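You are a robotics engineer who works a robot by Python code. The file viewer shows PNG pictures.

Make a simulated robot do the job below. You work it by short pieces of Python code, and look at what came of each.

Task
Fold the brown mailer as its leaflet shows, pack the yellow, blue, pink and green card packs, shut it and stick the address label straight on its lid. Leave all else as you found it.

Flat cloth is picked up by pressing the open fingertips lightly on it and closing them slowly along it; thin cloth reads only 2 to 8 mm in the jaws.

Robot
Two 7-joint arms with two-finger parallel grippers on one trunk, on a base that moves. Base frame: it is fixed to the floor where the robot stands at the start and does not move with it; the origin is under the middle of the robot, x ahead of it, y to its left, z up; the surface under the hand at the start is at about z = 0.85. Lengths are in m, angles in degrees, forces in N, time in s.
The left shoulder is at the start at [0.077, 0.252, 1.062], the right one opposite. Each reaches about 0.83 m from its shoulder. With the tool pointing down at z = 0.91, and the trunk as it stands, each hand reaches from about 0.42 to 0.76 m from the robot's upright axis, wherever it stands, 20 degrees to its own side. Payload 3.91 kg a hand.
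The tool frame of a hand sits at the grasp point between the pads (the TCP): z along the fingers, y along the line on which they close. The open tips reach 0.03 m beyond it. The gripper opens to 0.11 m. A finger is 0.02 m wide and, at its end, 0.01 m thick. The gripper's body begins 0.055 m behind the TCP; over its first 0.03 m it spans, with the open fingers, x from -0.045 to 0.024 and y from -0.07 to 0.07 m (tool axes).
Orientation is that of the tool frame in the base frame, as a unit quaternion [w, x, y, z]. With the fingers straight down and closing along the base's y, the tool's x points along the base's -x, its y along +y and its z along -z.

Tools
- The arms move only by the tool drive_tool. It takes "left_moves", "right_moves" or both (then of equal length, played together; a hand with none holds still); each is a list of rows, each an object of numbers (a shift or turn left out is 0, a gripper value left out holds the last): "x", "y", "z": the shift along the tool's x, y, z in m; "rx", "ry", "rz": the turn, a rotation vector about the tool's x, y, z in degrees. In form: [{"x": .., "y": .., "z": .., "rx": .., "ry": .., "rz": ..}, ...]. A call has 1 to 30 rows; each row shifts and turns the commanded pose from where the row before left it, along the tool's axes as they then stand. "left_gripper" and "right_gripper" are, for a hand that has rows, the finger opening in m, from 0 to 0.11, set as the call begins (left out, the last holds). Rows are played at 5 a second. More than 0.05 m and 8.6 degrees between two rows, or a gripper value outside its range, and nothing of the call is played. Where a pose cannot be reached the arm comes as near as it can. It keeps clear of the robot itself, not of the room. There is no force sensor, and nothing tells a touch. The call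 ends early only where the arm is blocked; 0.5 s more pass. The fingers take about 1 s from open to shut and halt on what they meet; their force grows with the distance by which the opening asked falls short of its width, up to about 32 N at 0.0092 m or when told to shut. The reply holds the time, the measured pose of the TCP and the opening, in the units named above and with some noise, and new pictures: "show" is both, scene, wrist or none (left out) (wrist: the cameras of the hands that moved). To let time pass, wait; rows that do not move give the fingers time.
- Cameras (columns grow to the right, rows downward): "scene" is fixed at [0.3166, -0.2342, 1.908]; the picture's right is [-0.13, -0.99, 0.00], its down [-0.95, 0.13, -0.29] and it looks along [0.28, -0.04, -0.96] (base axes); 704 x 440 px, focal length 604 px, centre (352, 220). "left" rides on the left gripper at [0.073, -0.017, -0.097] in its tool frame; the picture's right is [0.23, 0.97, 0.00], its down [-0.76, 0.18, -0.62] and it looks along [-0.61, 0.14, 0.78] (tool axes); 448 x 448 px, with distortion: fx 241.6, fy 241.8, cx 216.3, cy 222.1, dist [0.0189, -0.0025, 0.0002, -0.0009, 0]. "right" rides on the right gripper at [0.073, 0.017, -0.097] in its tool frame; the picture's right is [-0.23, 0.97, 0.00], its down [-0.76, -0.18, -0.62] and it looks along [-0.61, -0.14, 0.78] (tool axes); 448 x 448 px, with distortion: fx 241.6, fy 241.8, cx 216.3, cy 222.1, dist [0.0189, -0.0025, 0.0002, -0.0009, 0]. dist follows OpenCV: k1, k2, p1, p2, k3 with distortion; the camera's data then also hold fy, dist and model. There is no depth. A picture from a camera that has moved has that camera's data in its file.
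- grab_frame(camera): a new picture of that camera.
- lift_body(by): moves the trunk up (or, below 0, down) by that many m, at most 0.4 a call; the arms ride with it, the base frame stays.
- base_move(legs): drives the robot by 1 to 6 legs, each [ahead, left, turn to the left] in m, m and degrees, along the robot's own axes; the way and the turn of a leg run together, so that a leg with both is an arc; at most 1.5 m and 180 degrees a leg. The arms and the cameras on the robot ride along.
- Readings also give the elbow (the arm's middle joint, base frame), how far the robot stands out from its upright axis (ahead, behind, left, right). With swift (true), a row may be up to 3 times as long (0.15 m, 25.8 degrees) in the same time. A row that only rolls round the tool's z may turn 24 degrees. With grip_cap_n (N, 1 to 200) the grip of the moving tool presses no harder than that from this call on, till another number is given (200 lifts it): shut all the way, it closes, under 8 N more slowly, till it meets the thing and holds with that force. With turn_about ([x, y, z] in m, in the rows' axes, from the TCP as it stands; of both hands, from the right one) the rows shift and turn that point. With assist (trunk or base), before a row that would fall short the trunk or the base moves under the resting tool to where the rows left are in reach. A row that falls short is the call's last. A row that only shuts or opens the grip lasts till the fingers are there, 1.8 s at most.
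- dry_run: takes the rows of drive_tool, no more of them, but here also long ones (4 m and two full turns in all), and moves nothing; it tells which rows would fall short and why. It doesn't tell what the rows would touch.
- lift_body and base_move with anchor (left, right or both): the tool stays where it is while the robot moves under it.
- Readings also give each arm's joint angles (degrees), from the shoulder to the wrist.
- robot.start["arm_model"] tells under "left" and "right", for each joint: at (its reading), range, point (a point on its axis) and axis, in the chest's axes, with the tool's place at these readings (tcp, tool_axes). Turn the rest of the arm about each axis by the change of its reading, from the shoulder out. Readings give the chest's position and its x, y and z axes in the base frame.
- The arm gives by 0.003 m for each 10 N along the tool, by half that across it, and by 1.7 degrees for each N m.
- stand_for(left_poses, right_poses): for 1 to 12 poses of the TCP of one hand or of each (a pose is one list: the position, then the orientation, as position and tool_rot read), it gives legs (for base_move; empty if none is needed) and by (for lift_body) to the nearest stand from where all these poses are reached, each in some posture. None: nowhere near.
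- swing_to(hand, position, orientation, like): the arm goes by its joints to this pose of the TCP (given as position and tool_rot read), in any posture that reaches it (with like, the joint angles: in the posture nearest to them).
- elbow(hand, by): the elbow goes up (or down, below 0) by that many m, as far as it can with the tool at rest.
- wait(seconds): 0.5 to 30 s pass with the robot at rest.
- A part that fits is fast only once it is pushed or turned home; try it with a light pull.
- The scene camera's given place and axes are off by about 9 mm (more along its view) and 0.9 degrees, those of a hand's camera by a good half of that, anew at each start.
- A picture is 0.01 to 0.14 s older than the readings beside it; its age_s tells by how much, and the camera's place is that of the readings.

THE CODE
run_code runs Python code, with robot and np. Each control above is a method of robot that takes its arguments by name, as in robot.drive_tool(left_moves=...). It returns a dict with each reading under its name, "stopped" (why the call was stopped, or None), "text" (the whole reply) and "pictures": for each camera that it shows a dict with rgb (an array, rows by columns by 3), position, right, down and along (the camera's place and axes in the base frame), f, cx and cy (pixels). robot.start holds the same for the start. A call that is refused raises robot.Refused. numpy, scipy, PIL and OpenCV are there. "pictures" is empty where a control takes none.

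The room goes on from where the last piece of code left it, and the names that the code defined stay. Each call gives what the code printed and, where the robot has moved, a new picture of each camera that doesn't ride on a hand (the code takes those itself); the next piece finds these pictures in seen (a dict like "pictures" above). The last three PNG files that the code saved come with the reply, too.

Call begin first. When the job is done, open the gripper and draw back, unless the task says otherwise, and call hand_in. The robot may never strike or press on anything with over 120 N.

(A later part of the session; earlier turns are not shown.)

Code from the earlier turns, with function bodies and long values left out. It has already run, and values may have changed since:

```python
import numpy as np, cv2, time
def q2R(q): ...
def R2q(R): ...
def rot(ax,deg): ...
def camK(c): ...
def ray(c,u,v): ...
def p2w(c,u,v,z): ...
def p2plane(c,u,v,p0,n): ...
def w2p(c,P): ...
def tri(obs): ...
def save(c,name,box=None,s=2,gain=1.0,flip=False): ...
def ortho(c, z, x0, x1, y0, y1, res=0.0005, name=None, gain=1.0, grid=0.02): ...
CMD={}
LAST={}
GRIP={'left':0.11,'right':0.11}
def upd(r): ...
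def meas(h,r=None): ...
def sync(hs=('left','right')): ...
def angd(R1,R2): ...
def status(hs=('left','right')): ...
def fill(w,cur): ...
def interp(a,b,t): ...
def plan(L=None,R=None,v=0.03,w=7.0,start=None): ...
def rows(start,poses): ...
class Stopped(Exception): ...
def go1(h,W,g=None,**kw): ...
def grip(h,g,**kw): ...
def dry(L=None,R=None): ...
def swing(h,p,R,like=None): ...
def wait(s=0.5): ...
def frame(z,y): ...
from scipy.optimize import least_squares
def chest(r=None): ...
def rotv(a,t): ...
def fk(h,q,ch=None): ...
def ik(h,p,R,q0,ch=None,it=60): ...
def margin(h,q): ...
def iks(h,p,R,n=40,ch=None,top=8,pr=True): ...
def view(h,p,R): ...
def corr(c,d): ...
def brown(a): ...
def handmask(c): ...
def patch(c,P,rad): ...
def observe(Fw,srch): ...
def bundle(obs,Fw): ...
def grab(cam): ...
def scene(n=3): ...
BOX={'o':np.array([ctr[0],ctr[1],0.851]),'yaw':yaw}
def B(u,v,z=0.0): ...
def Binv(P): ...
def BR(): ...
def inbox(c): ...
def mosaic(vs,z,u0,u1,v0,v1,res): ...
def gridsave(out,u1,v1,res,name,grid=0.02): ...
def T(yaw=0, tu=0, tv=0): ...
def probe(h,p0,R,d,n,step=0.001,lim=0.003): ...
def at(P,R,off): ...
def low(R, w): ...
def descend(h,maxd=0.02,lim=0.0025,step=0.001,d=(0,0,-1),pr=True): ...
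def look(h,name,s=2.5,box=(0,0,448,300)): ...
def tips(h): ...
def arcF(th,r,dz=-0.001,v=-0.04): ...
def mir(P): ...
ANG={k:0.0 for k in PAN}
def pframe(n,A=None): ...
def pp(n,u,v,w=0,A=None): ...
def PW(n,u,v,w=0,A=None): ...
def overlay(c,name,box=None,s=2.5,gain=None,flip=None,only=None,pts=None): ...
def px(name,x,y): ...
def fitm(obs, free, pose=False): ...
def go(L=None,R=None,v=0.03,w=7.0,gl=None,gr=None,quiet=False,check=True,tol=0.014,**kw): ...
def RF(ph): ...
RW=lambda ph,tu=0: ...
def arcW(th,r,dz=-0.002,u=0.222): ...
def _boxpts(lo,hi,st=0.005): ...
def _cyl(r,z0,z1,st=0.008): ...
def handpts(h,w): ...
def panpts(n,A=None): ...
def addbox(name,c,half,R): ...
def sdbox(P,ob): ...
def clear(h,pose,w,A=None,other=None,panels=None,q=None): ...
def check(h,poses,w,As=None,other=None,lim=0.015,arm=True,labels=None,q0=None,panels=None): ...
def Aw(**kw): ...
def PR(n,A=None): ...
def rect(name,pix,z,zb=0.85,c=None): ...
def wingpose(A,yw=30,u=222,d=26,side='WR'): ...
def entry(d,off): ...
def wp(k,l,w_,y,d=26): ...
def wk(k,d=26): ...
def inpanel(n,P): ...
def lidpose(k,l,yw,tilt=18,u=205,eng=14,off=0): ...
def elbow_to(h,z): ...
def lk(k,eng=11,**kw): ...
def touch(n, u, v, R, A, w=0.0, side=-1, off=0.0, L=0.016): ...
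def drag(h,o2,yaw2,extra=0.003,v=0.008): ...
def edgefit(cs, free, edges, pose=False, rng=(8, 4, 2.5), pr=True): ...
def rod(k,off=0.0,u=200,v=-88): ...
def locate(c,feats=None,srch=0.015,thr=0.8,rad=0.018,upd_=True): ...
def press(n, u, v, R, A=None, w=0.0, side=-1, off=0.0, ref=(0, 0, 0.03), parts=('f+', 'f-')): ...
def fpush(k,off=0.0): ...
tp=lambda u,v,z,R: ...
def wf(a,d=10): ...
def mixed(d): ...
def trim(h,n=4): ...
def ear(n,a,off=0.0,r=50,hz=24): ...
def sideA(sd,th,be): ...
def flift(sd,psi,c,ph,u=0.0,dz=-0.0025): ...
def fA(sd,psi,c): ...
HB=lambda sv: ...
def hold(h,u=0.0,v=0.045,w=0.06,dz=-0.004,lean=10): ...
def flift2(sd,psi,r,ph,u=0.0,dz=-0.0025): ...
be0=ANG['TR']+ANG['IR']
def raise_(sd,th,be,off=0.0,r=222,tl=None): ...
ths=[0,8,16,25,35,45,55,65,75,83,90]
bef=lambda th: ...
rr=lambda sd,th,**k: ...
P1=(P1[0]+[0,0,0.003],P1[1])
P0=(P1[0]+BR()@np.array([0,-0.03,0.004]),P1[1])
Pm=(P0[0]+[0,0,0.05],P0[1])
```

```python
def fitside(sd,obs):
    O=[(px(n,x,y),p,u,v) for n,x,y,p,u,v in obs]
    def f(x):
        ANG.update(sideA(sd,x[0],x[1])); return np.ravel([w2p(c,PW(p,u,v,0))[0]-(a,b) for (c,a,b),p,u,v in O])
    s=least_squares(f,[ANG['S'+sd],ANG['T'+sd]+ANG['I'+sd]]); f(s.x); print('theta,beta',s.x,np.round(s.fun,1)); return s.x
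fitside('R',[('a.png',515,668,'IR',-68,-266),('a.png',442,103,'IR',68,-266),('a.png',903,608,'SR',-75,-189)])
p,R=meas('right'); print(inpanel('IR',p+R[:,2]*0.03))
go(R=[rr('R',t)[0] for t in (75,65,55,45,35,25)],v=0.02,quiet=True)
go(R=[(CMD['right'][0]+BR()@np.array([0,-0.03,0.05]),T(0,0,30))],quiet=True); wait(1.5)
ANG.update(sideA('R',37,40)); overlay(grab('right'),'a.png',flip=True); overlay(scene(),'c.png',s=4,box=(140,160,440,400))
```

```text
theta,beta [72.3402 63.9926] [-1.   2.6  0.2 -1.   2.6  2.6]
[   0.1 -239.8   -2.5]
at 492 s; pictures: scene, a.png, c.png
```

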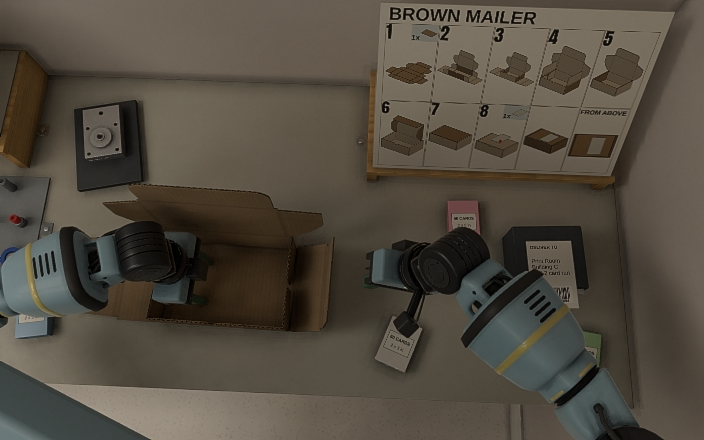

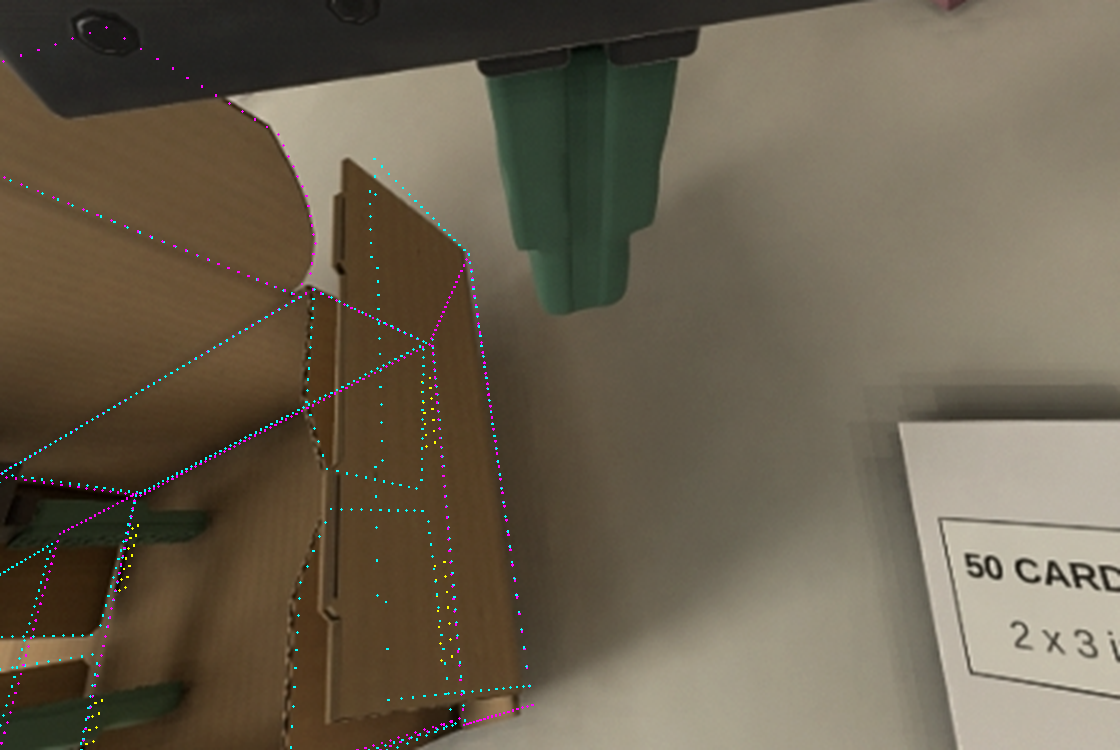

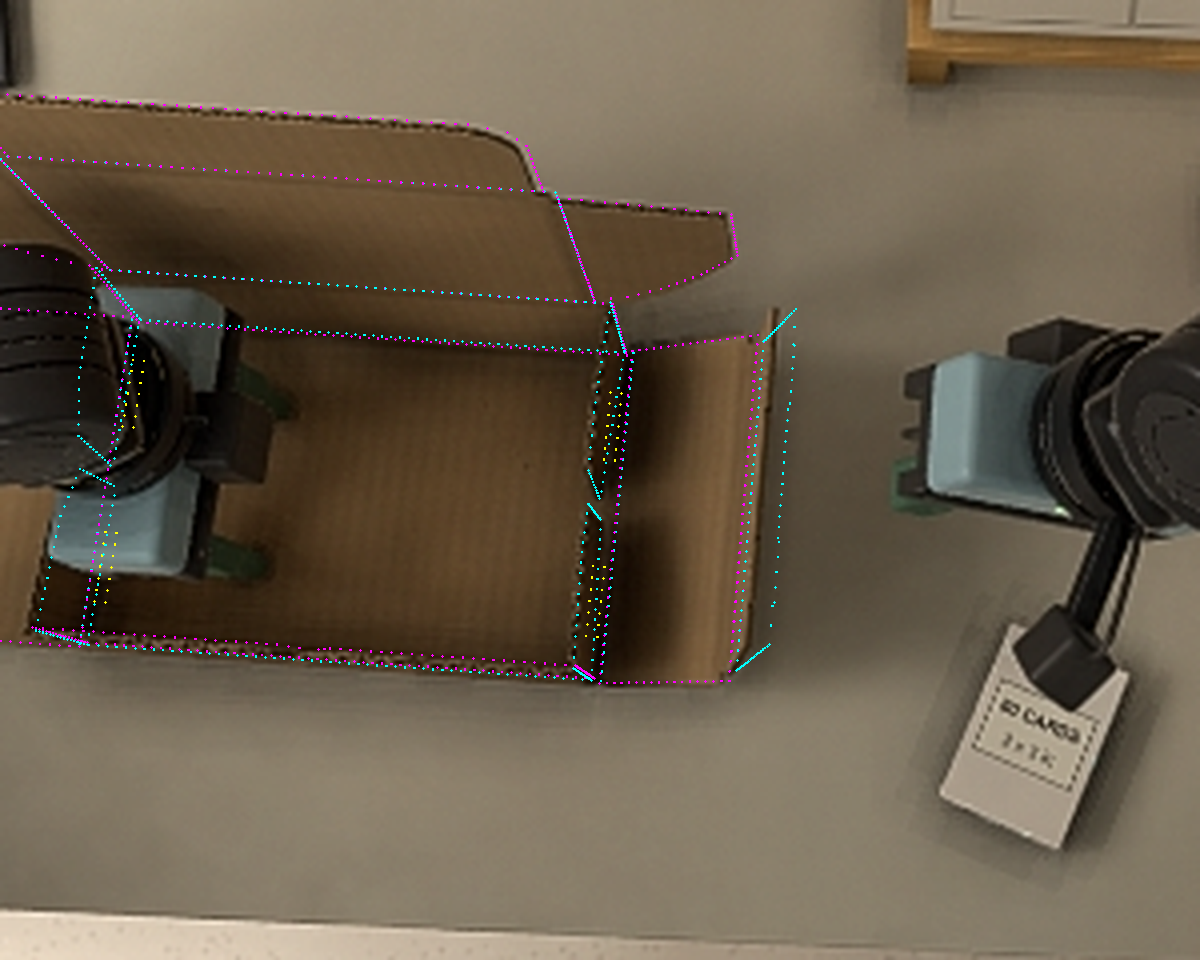

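```python
th0,be0=fitside('R',[('a.png',329,722,'IR',-68,-266),('a.png',345,159,'IR',68,-266),('a.png',520,712,'SR',-75,-189),('c.png',775,309,'IR',68,-266)])
from scipy.optimize import brentq
def ionly(sd,th,be,ph,w,rI=48,off=0.0):
    sv=1 if sd=='L' else -1; A=sideA(sd,th,be); R=T(0,0,-sv*ph)
    return press('I'+sd,0,sv*(195+rI),R,A,w=w,off=off,ref=(0,-sv*w/2,0.03),parts=('f+',) if sv<0 else ('f-',)),A
def ogap(sd,pose,w,A):
    sv=1 if sd=='L' else -1; P=pose[0]+pose[1]@np.array([0,sv*w/2,0.03]); R,t=pframe('S'+sd,A); q=R.T@(Binv(P)-t)
    return -q[2]-0.0012, abs(q[1])*1000
def vfix(sd,th,be,w,rI=48,gap=0.0):
    f=lambda ph: ogap(sd,ionly(sd,th,be,ph,w,rI)[0],w,sideA(sd,th,be))[0]-gap
    ph=brentq(f,10,85,xtol=0.1); return ionly(sd,th,be,ph,w,rI)+(ph,)
def vblock(sd,be,dO,rI,th=90,gap=0.0005):
    sv=1 if sd=='L' else -1; A=sideA(sd,th,be)
    O=pp('S'+sd,0,sv*(189-dO),-1.2-gap*1000,A); I=pp('I'+sd,0,sv*(195+rI),-1.2,A); d=I-O
    w=np.linalg.norm(d); ph=np.degrees(np.arctan2(d[2],abs(d[1])))
    return at(B(*((O+I)/2)),T(0,0,-sv*ph),(0,0,0.03)),A,w,ph
W1=0.068
def stage12(sd,th0,be0):
    S=[]
    for t in np.linspace(0,1,8)[:-1]:
        S.append(ionly(sd,th0+(70-th0)*t,be0+(62-be0)*t,np.interp(t,[0,1],[38,56]),W1))
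    for th,be in ((70,62),(76,62),(82,62),(86,63),(89,66),(89.5,72)):
        ps,A,ph=vfix(sd,th,be,W1); S.append((ps,A)); print(th,be,round(ph,1),np.round(ogap(sd,ps,W1,A),4))
    return S
S12=stage12('R',th0,be0)
check('right',[s_[0] for s_ in S12],W1,[s_[1] for s_ in S12],lim=0.015,other=(CMD['left'],0.06))
VK=[(80,28,48),(92,29,48),(103,30,48),(113,32,48),(122,35,48),(130,38,48),(138,41,48),(145,43,48),(152,45,48),(158,47,49),(164,48,49),(170,49,50),(175,50,50),(180,50,50)]
V=[vblock('R',*k) for k in VK]
check('right',[v[0] for v in V],[v[2] for v in V],[v[1] for v in V],labels=['%d w%.1f ph%.0f'%(k[0],v[2]*1000,v[3]) for k,v in zip(VK,V)],lim=0.015,other=(CMD['left'],0.06))
```

```text
theta,beta [41.1343 40.6328] [-0.7  1.9  1.3 -2.   1.1  1.  -0.1 -1.2]
70 62 67.2 [  0.     167.6683]
76 62 61.2 [ -0.     167.6595]
82 62 55.2 [  0.     167.6832]
86 63 50.7 [  0.     167.3334]
89 66 46.2 [  0.     166.2246]
89.5 72 43.1 [  0.     163.6456]
0 q [ 115   63 -102  106  120  -55   32] m38 f+/IR:0
1 q [ 114   63 -102  106  122  -53   31] m38 f+/IR:0
2 q [ 113   62 -101  106  124  -51   30] m37 f+/IR:0
3 q [ 112   61 -100  106  125  -49   29] m37 f+/IR:0
4 q [110  60 -99 106 127 -47  28] m36 f+/IR:0
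5 q [109  59 -98 106 129 -45  26] m35 f+/IR:1
6 q [106  58 -97 106 131 -43  24] m33 f+/IR:0 f-/SR:15
7 q [ 93  58 -89 102 146 -41   6] m17 f+/IR:0 f-/SR:1
8 q [100  56 -94 104 139 -39  15] m25 f+/IR:0 f-/SR:1
9 q [ 107   54 -100  105  132  -38   25] m32 f+/IR:0 f-/SR:1 f-/FR:13 f-/KR:14
10 q [ 111   52 -103  106  127  -38   32] m37 f+/IR:0 f-/SR:1 f-/FR:9 f-/KR:10
11 q [ 115   49 -107  107  122  -38   38] m37 f+/IR:0 f-/SR:1 f-/FR:7 f-/KR:8
12 q [ 117   48 -109  107  119  -39   42] m37 f+/IR:0 f-/SR:1 f-/FR:6 f-/KR:7
80 w67.4 ph39 q [ 115   46 -104  107  111  -44   50] m37 f+/IR:1 f-/SR:1 f-/FR:6 f-/KR:7
92 w63.1 ph31 q [ 119   43 -108  107  106  -48   57] m37 f+/IR:1 f-/SR:1 f-/FR:6 f-/KR:7
103 w58.6 ph24 q [ 122   39 -110  106  103  -51   63] m36 f+/IR:1 f-/SR:1 f-/FR:6 f-/KR:7 f-/TR:13
113 w54.3 ph19 q [ 123   35 -112  105  102  -55   66] m34 f+/IR:1 f-/SR:1 f-/FR:6 f-/KR:7 f-/TR:11
122 w50.1 ph16 q [ 124   33 -113  104  101  -56   68] m33 f+/IR:0 f-/SR:1 f-/FR:6 f-/KR:7 f-/TR:10
130 w45.9 ph13 q [ 124   32 -114  104  100  -58   69] m32 f+/IR:1 f-/SR:1 f-/FR:6 f-/KR:7 f-/TR:10
138 w41.2 ph12 q [ 125   31 -115  103   99  -58   70] m32 f+/IR:1 f-/SR:1 f-/FR:6 f-/KR:7 f-/TR:9 f-/IR:15
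145 w36.5 ph10 q [ 125   30 -115  103   99  -60   70] m31 f+/IR:1 f-/SR:1 f-/FR:6 f-/KR:7 f-/TR:8 f-/IR:14
152 w31.5 ph8 q [ 125   29 -116  103   99  -60   71] m31 f+/IR:1 f-/SR:1 f-/FR:6 f-/KR:7 f-/TR:8 f-/IR:13
158 w27.2 ph7 q [ 125   28 -116  102   98  -61   71] m30 f+/IR:1 f-/SR:1 f-/FR:6 f-/TR:6 f-/KR:7 f-/IR:12 f+/TR:13 f+/KR:14
164 w22.4 ph5 q [ 125   28 -117  102   98  -62   72] m30 f+/IR:1 f-/SR:1 f-/TR:5 f-/FR:6 f-/KR:7 f+/TR:9 f+/KR:10 f-/IR:11 f+/FR:11
170 w17.5 ph2 q [ 126   26 -118  101   98  -64   73] m29 f+/IR:0 f-/SR:1 f-/TR:2 f-/FR:6 f-/KR:7 f+/KR:7 f+/TR:8 f-/IR:8 f+/FR:9
175 w13.3 ph2 q [ 126   26 -118  101   98  -64   73] m29 f+/IR:0 f-/SR:1 f+/TR:2 f+/KR:3 f-/TR:3 f+/FR:4 f-/FR:6 f-/KR:7 f+/SR:8
180 w8.9 ph-0 q [ 126   25 -118  101   98  -65   73] m28 f+/KR:0 f+/IR:0 f+/TR:0 f-/SR:1 f-/TR:1 f+/FR:1 f-/FR:6 f+/SR:6 f-/IR:7
at 492 s; pictures: none, as the robot has not moved
```

```python
P0=ionly('R',th0,be0,38,W1,off=0.015)[0]
go(R=[P0],gr=W1,quiet=True)
go(R=[s_[0] for s_ in S12],v=0.012,w=5)
ANG.update(S12[-1][1]); overlay(grab('right'),'a.png',flip=True); overlay(scene(),'c.png',s=4,box=(140,160,440,400))
```

```text
R p [ 0.5187 -0.1576  0.9462] err mm [-0.4 -0.1  1.1] rot [ 0.1 -0.2 -0.3] w 0.0679 q [114, 49, -104, 107, 116, -41, 45] el [ 0.28 -0.49  1.16]
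at 498 s; pictures: scene, a.png, c.png
```

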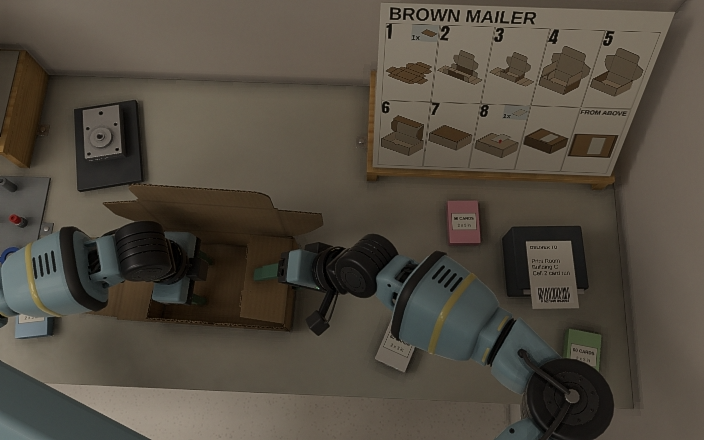

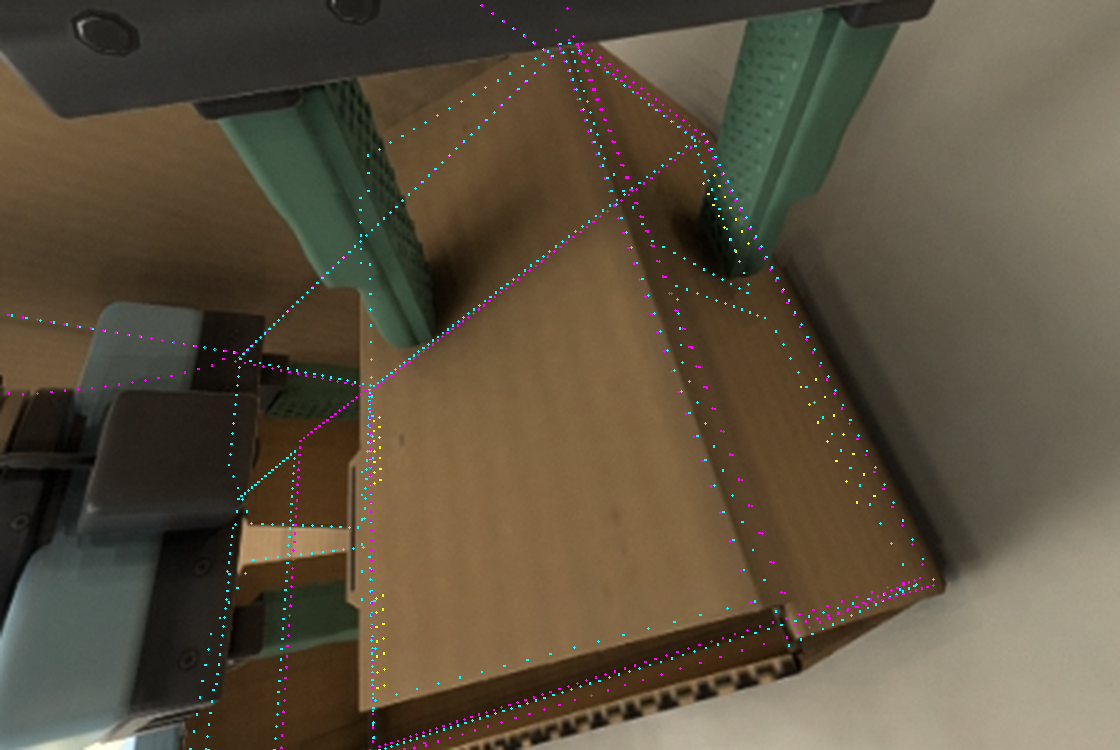

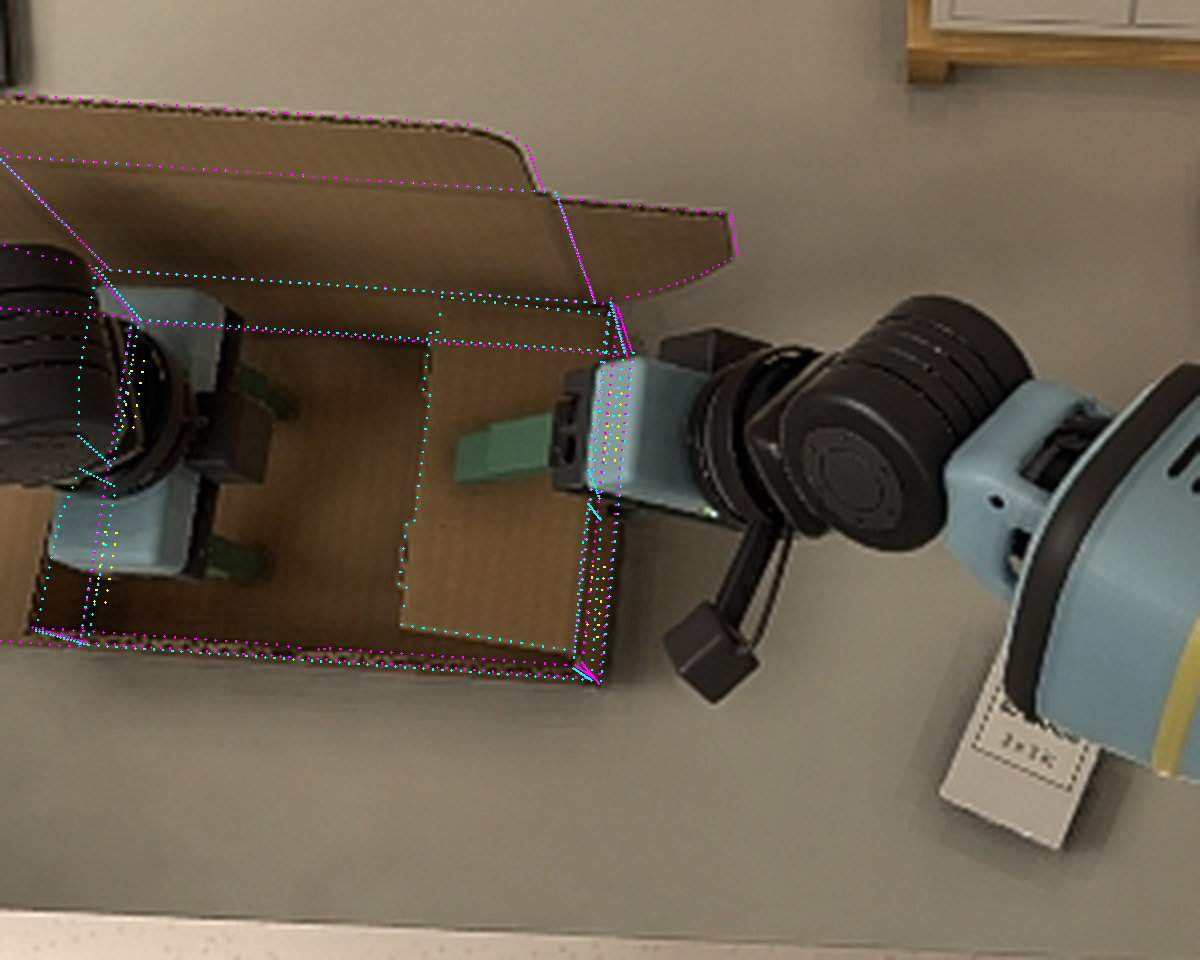

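```python
def vsteps(sd,keys,gap=0.0015):
    h='left' if sd=='L' else 'right'
    for k in keys:
        ps,A,w,ph=vblock(sd,*k,gap=gap); w+=0.001
        go1(h,[ps],v=0.005,w=4,quiet=True)
        if abs(w-GRIP[h])>=0.003: go1(h,[ps],g=float(w),quiet=True)
        print(k[0],'w %.1f -> %.1f'%(w*1000,LAST[h+'_width']*1000),'err',np.round(BR().T@(meas(h)[0]-CMD[h][0])*1000,1))
    ANG.update(A)
vsteps('R',VK[:7])
overlay(grab('right'),'a.png',flip=True); overlay(scene(),'c.png',s=4,box=(140,160,440,400))
```

```text
80 w 69.2 -> 67.7 err [-1.1 -0.3  0.6]
92 w 65.0 -> 67.9 err [-0.5 -1.5  2. ]
103 w 60.5 -> 61.3 err [-0.3 -0.7  0.5]
113 w 56.3 -> 56.3 err [-1.   0.1  2.1]
122 w 52.1 -> 52.4 err [0.1 0.2 1.2]
130 w 47.9 -> 47.4 err [ 0.8 -0.9  0.4]
138 w 43.1 -> 43.0 err [0.1 0.1 0.2]
at 505 s; pictures: scene, a.png, c.png
```

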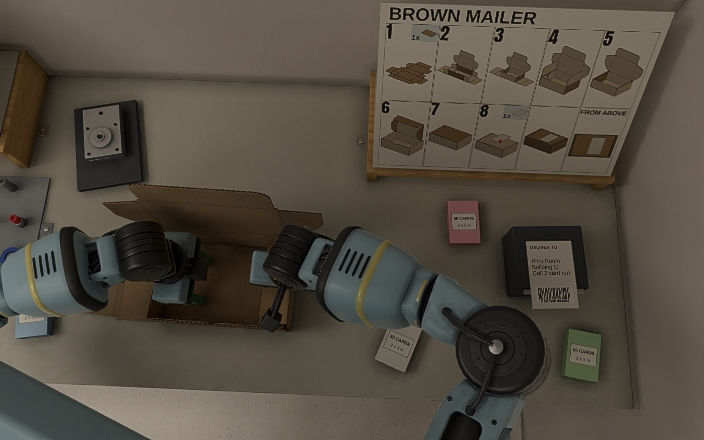

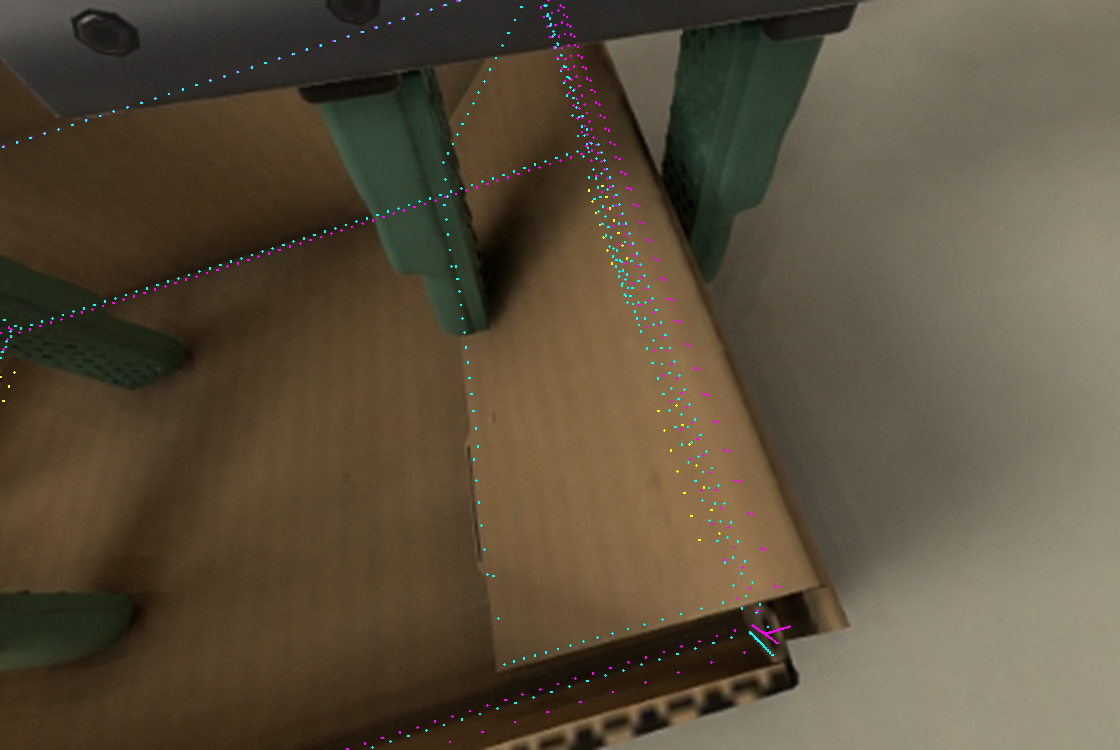

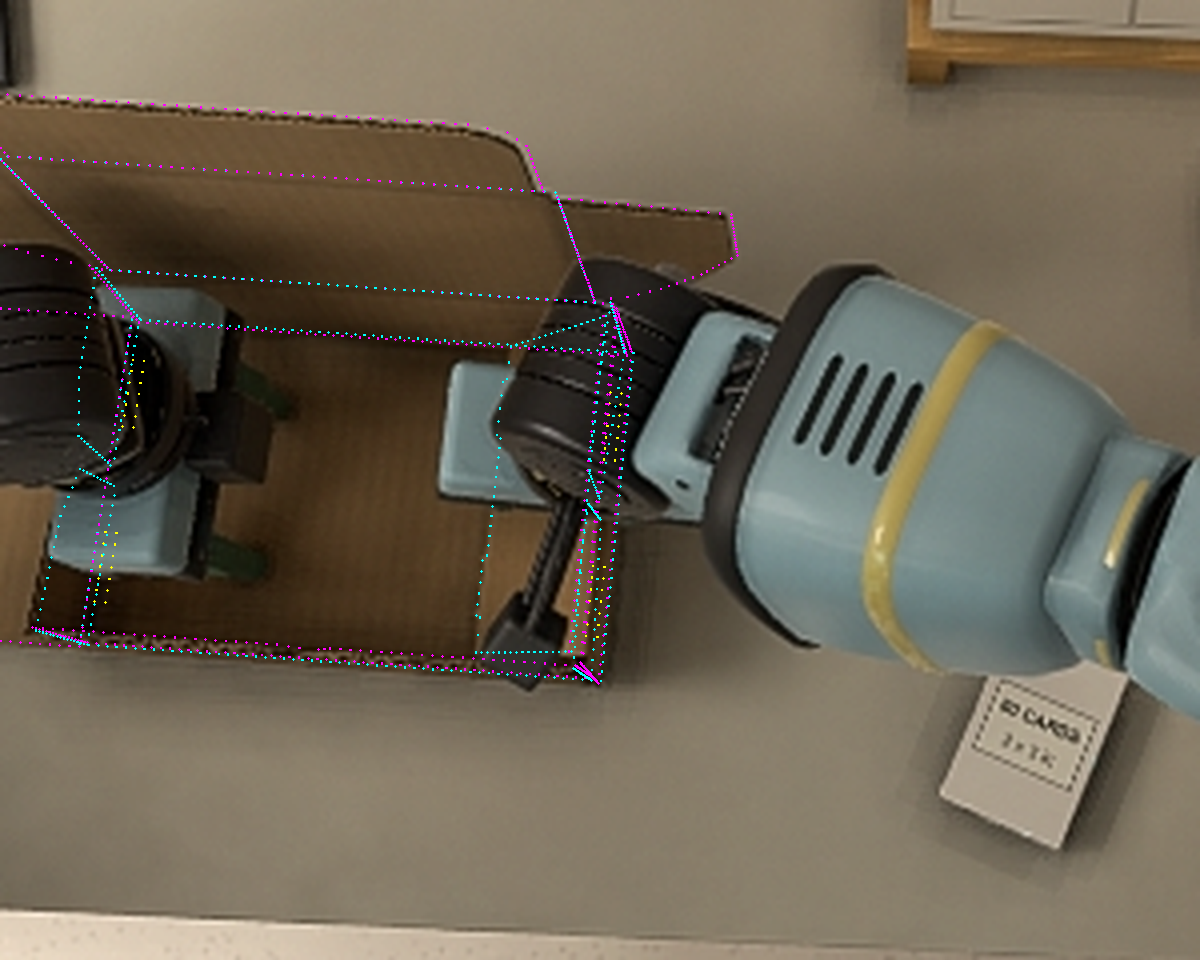

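```python
vsteps('R',VK[6:12],gap=-0.0005)
overlay(grab('right'),'a.png',flip=True); overlay(grab('left'),'b.png',flip=True)
```

```text
138 w 41.2 -> 43.7 err [-0.6 -1.7  0.5]
145 w 36.5 -> 36.8 err [-1.2 -0.3  0.6]
152 w 31.5 -> 32.1 err [-0.3  0.5  0.8]
158 w 27.2 -> 28.1 err [-1.9 -0.7  1.9]
164 w 22.4 -> 24.0 err [-1.3  0.5 -0.6]
170 w 17.5 -> 19.8 err [-0.3 -0.3  0.4]
at 512 s; pictures: scene, a.png, b.png
```

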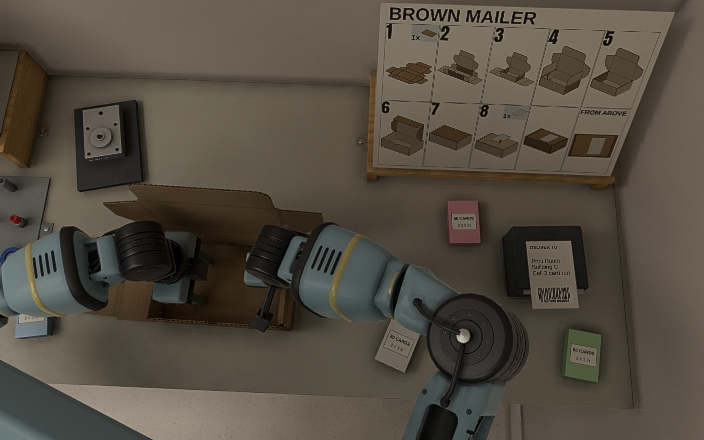

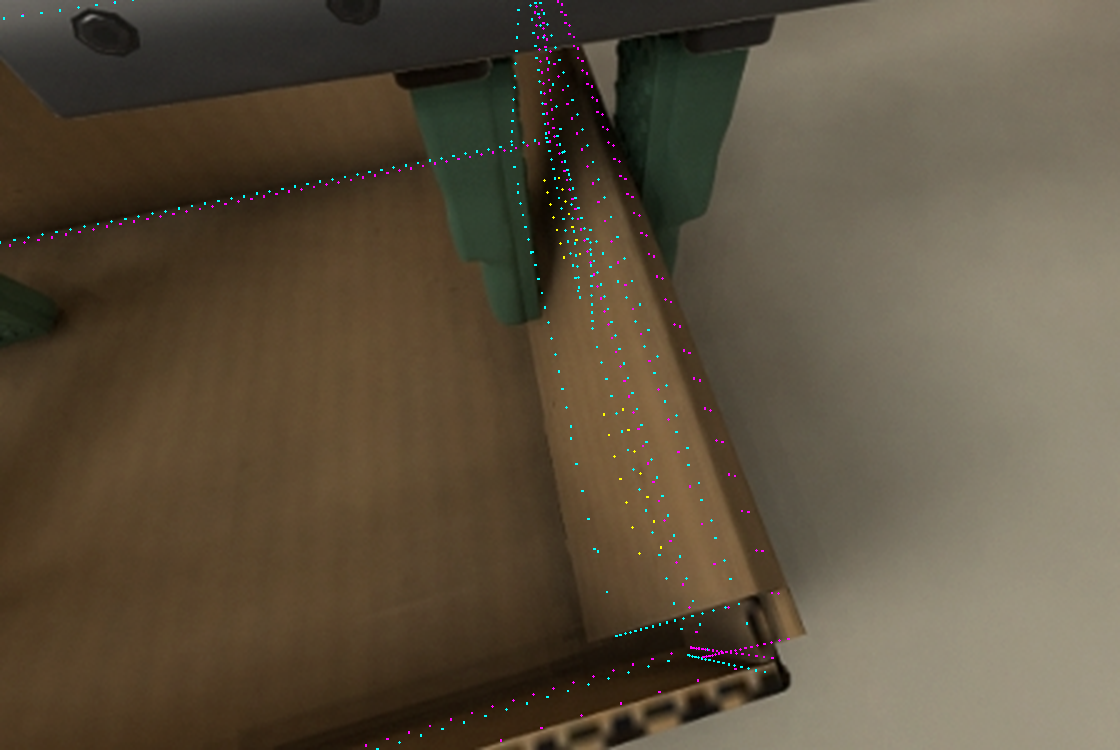

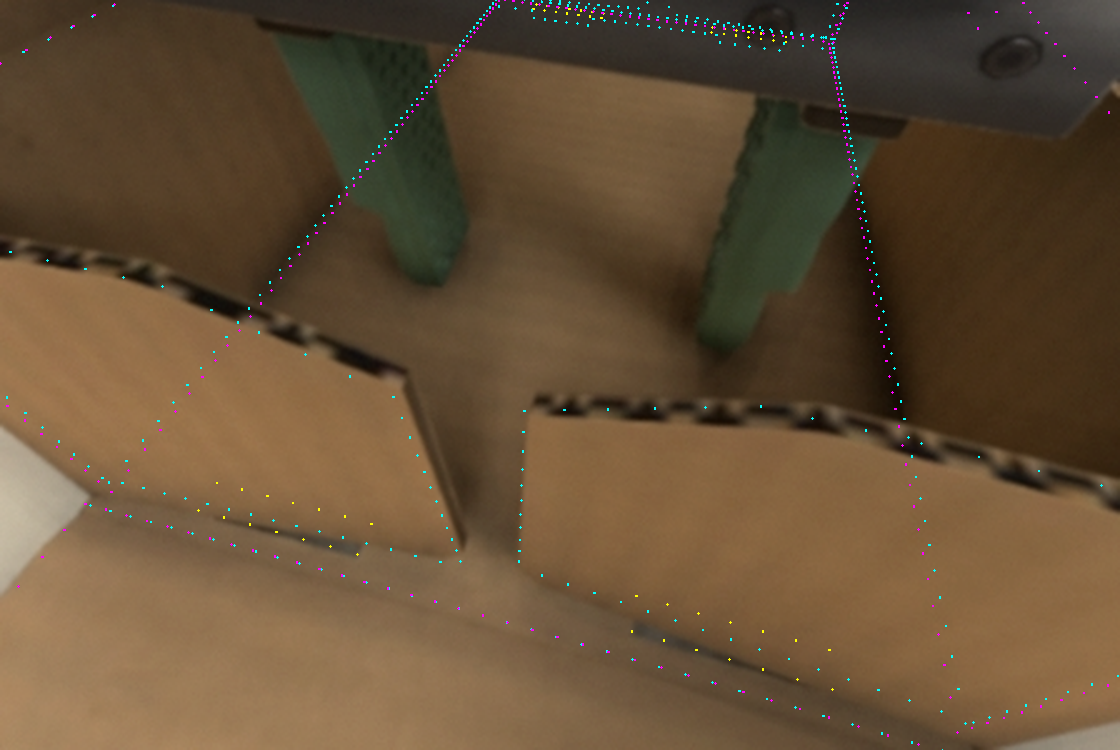

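```python
vsteps('R',VK[12:],gap=-0.0005)
go(R=[None],gr=0.0); wait(1); print(LAST['right_width'])
overlay(grab('right'),'a.png',flip=True,only=['base'])
go(R=[None],gr=0.016); wait(1); print(LAST['right_width'])
overlay(grab('right'),'b.png',flip=True,only=['base'])
```

```text
175 w 13.3 -> 15.6 err [-0.4  0.2  1.3]
180 w 8.9 -> 12.0 err [-0.5  0.8 -0.1]
R p [ 0.5181 -0.1569  0.905 ] err mm [-1.1  0.1 -0.3] rot [-0.1  0.1  0.2] w 0.0087 q [128, 24, -121, 101, 99, -64, 73] el [ 0.36 -0.39  1.23]
0.0086
R p [ 0.5193 -0.1555  0.9069] err mm [0.1 1.5 1.6] rot [ 0.3 -0.   0.1] w 0.0166 q [128, 24, -121, 101, 99, -64, 73] el [ 0.36 -0.39  1.23]
0.0166
at 519 s; pictures: scene, a.png, b.png
```

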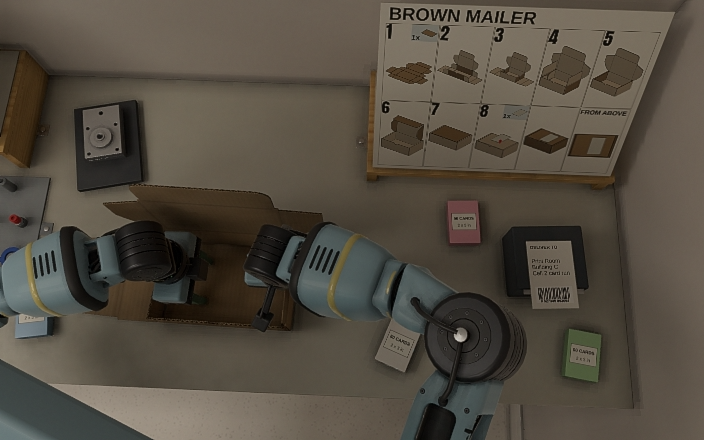

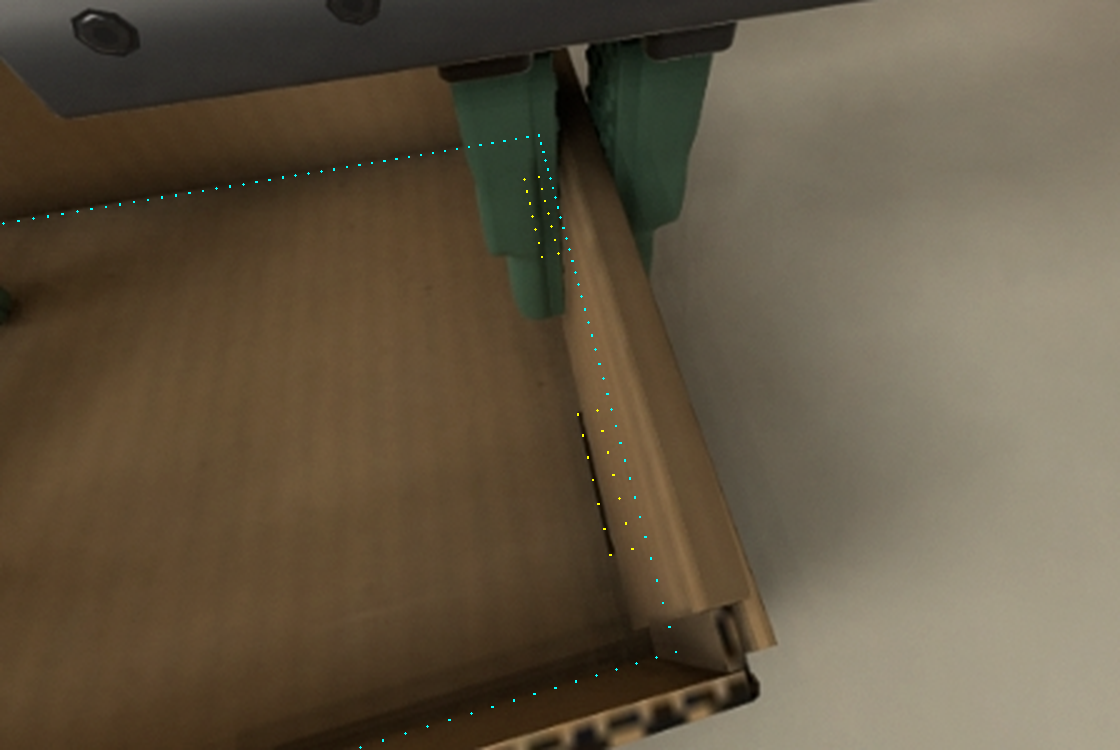

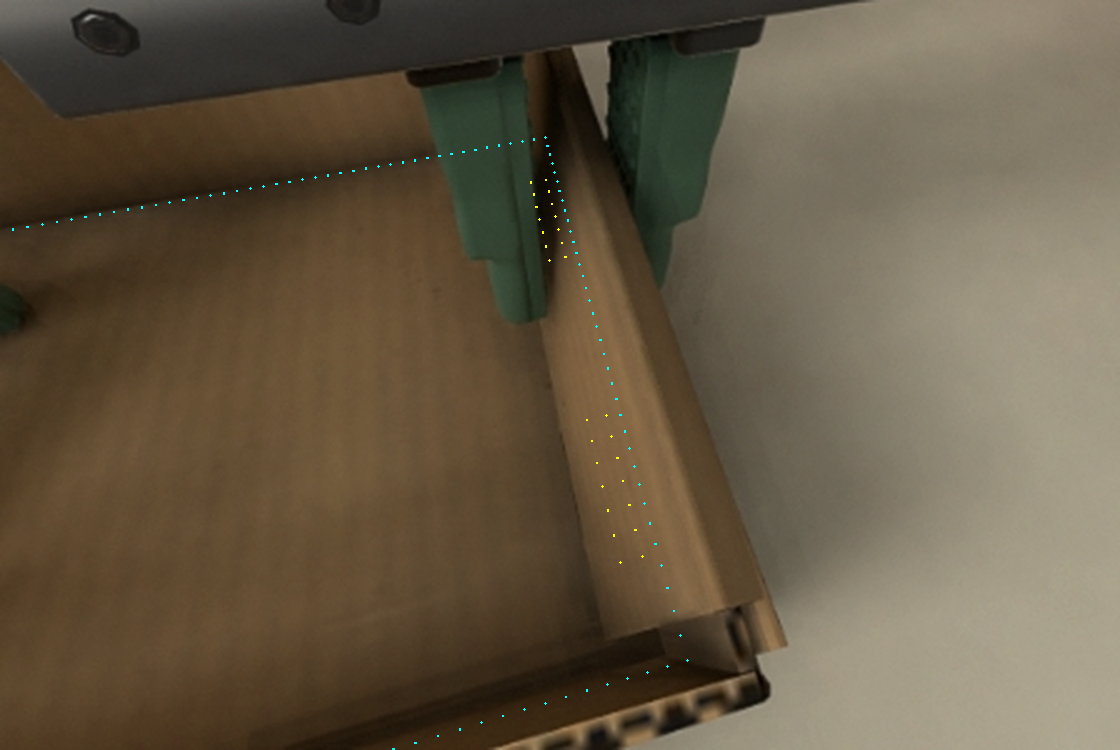

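```python
def snap(sd,vc,al=3.5,z=0.010,u=0.0):
    sv=1 if sd=='L' else -1
    return tp(u,sv*vc,z,T(0,0,sv*al))
check('right',[snap('R',0.1135)],0.016,other=(CMD['left'],0.06),lim=0.03,panels=['lid','K','F','WR','base'])
go(R=[snap('R',0.112,0,0.022)],gr=0.020,v=0.004,quiet=True)
go(R=[snap('R',0.1115,1,0.011)],v=0.004,quiet=True)
go(R=[snap('R',0.1135,3.5,0.011)],v=0.004)
go(R=[None],gr=0.0); wait(1); print(LAST['right_width']); tips('right')
overlay(grab('right'),'a.png',flip=True,only=['base'])
go(R=[None],gr=0.022); wait(1); print(LAST['right_width'])
overlay(grab('right'),'b.png',flip=True,only=['base'])
```

```text
0 q [ 127   21 -122   99   98  -65   74] m24 f+/base:7 f+/table:9 f-/base:10 f-/table:10 wrist/lid:24 wrist/WR:25
R p [ 0.5198 -0.1557  0.8919] err mm [0.6 1.2 1. ] rot [0.5 0.1 0.2] w 0.0201 q [127, 22, -122, 99, 98, -65, 74] el [ 0.37 -0.37  1.22]
R p [ 0.5181 -0.1584  0.8921] err mm [-1.1 -1.5  1.2] rot [ 2.2 -0.3  0.1] w 0.0091 q [127, 23, -121, 100, 98, -64, 74] el [ 0.37 -0.38  1.22]
0.0089
right tips (box mm) [array([  -0.8, -109.5,   12. ]), array([  -0.8, -118.4,   12.2])]
R p [ 0.5184 -0.156   0.8916] err mm [-0.8  0.9  0.7] rot [ 0.3 -0.1  0.1] w 0.0221 q [127, 22, -122, 99, 98, -65, 74] el [ 0.37 -0.38  1.22]
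0.0221
at 524 s; pictures: scene, a.png, b.png
```

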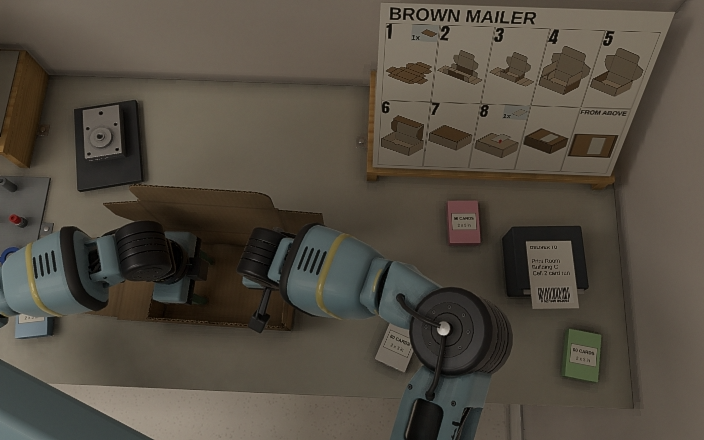

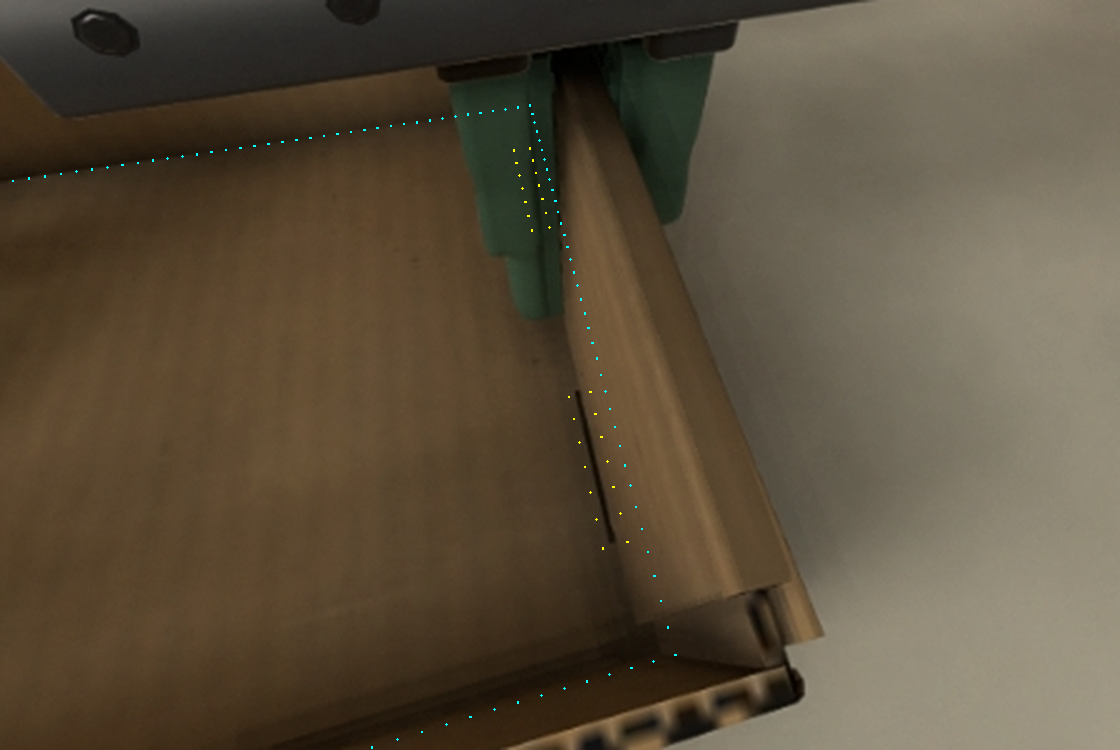

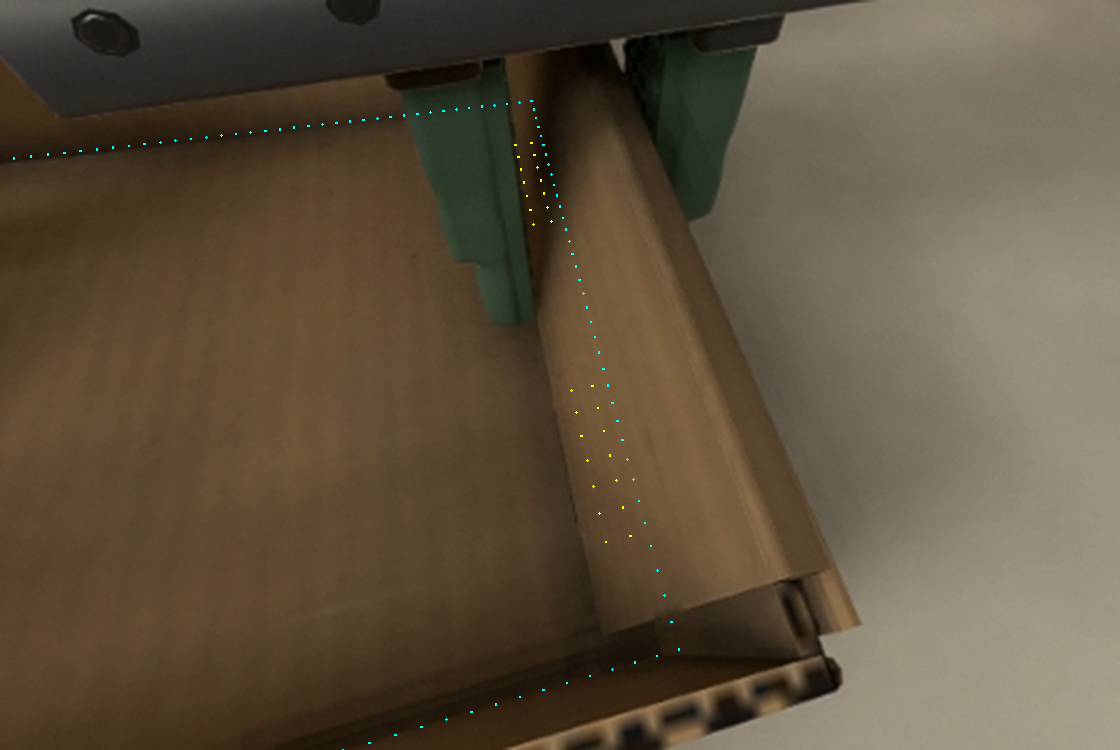

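```python
go(R=[snap('R',0.1125,1,0.020)],v=0.004,quiet=True)
go(R=[None],gr=0.0); wait(0.5)
c0=grab('right')
for z in (0.016,0.012,0.008):
    go(R=[snap('R',0.1125,1,z)],v=0.002); 
c1=grab('right'); save(c0,'a.png',s=6,box=(110,20,270,200),flip=True,gain=1.5); save(c1,'b.png',s=6,box=(110,20,270,200),flip=True,gain=1.5)
go(R=[None],gr=0.02); wait(1); print(LAST['right_width'])
save(grab('right'),'c.png',s=6,box=(110,20,270,200),flip=True,gain=1.5)
```

```text
R p [ 0.5183 -0.1585  0.9009] err mm [-0.8 -1.3  0.9] rot [0.7 0.2 0.1] w 0.0085 q [127, 24, -120, 100, 99, -64, 73] el [ 0.36 -0.39  1.22]
R p [ 0.5182 -0.1586  0.9009] err mm [-0.9 -1.4  4.9] rot [0.7 0.2 0.1] w 0.0085 q [127, 24, -120, 100, 99, -64, 73] el [ 0.36 -0.39  1.22]
R p [ 0.5182 -0.1586  0.9009] err mm [-0.9 -1.4  8.9] rot [0.7 0.2 0.1] w 0.0085 q [127, 24, -120, 100, 99, -64, 73] el [ 0.36 -0.39  1.22]
R p [ 0.5183 -0.1585  0.9008] err mm [-0.8 -1.3 12.8] rot [0.8 0.1 0.1] w 0.0085 q [127, 24, -120, 100, 99, -64, 72] el [ 0.36 -0.39  1.22]
R p [ 0.519  -0.1579  0.8884] err mm [-0.1 -0.7  0.4] rot [0.2 0.1 0.2] w 0.0205 q [126, 24, -121, 100, 97, -64, 73] el [ 0.37 -0.38  1.21]
0.0205
at 530 s; pictures: scene, a.png, b.png, c.png
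```

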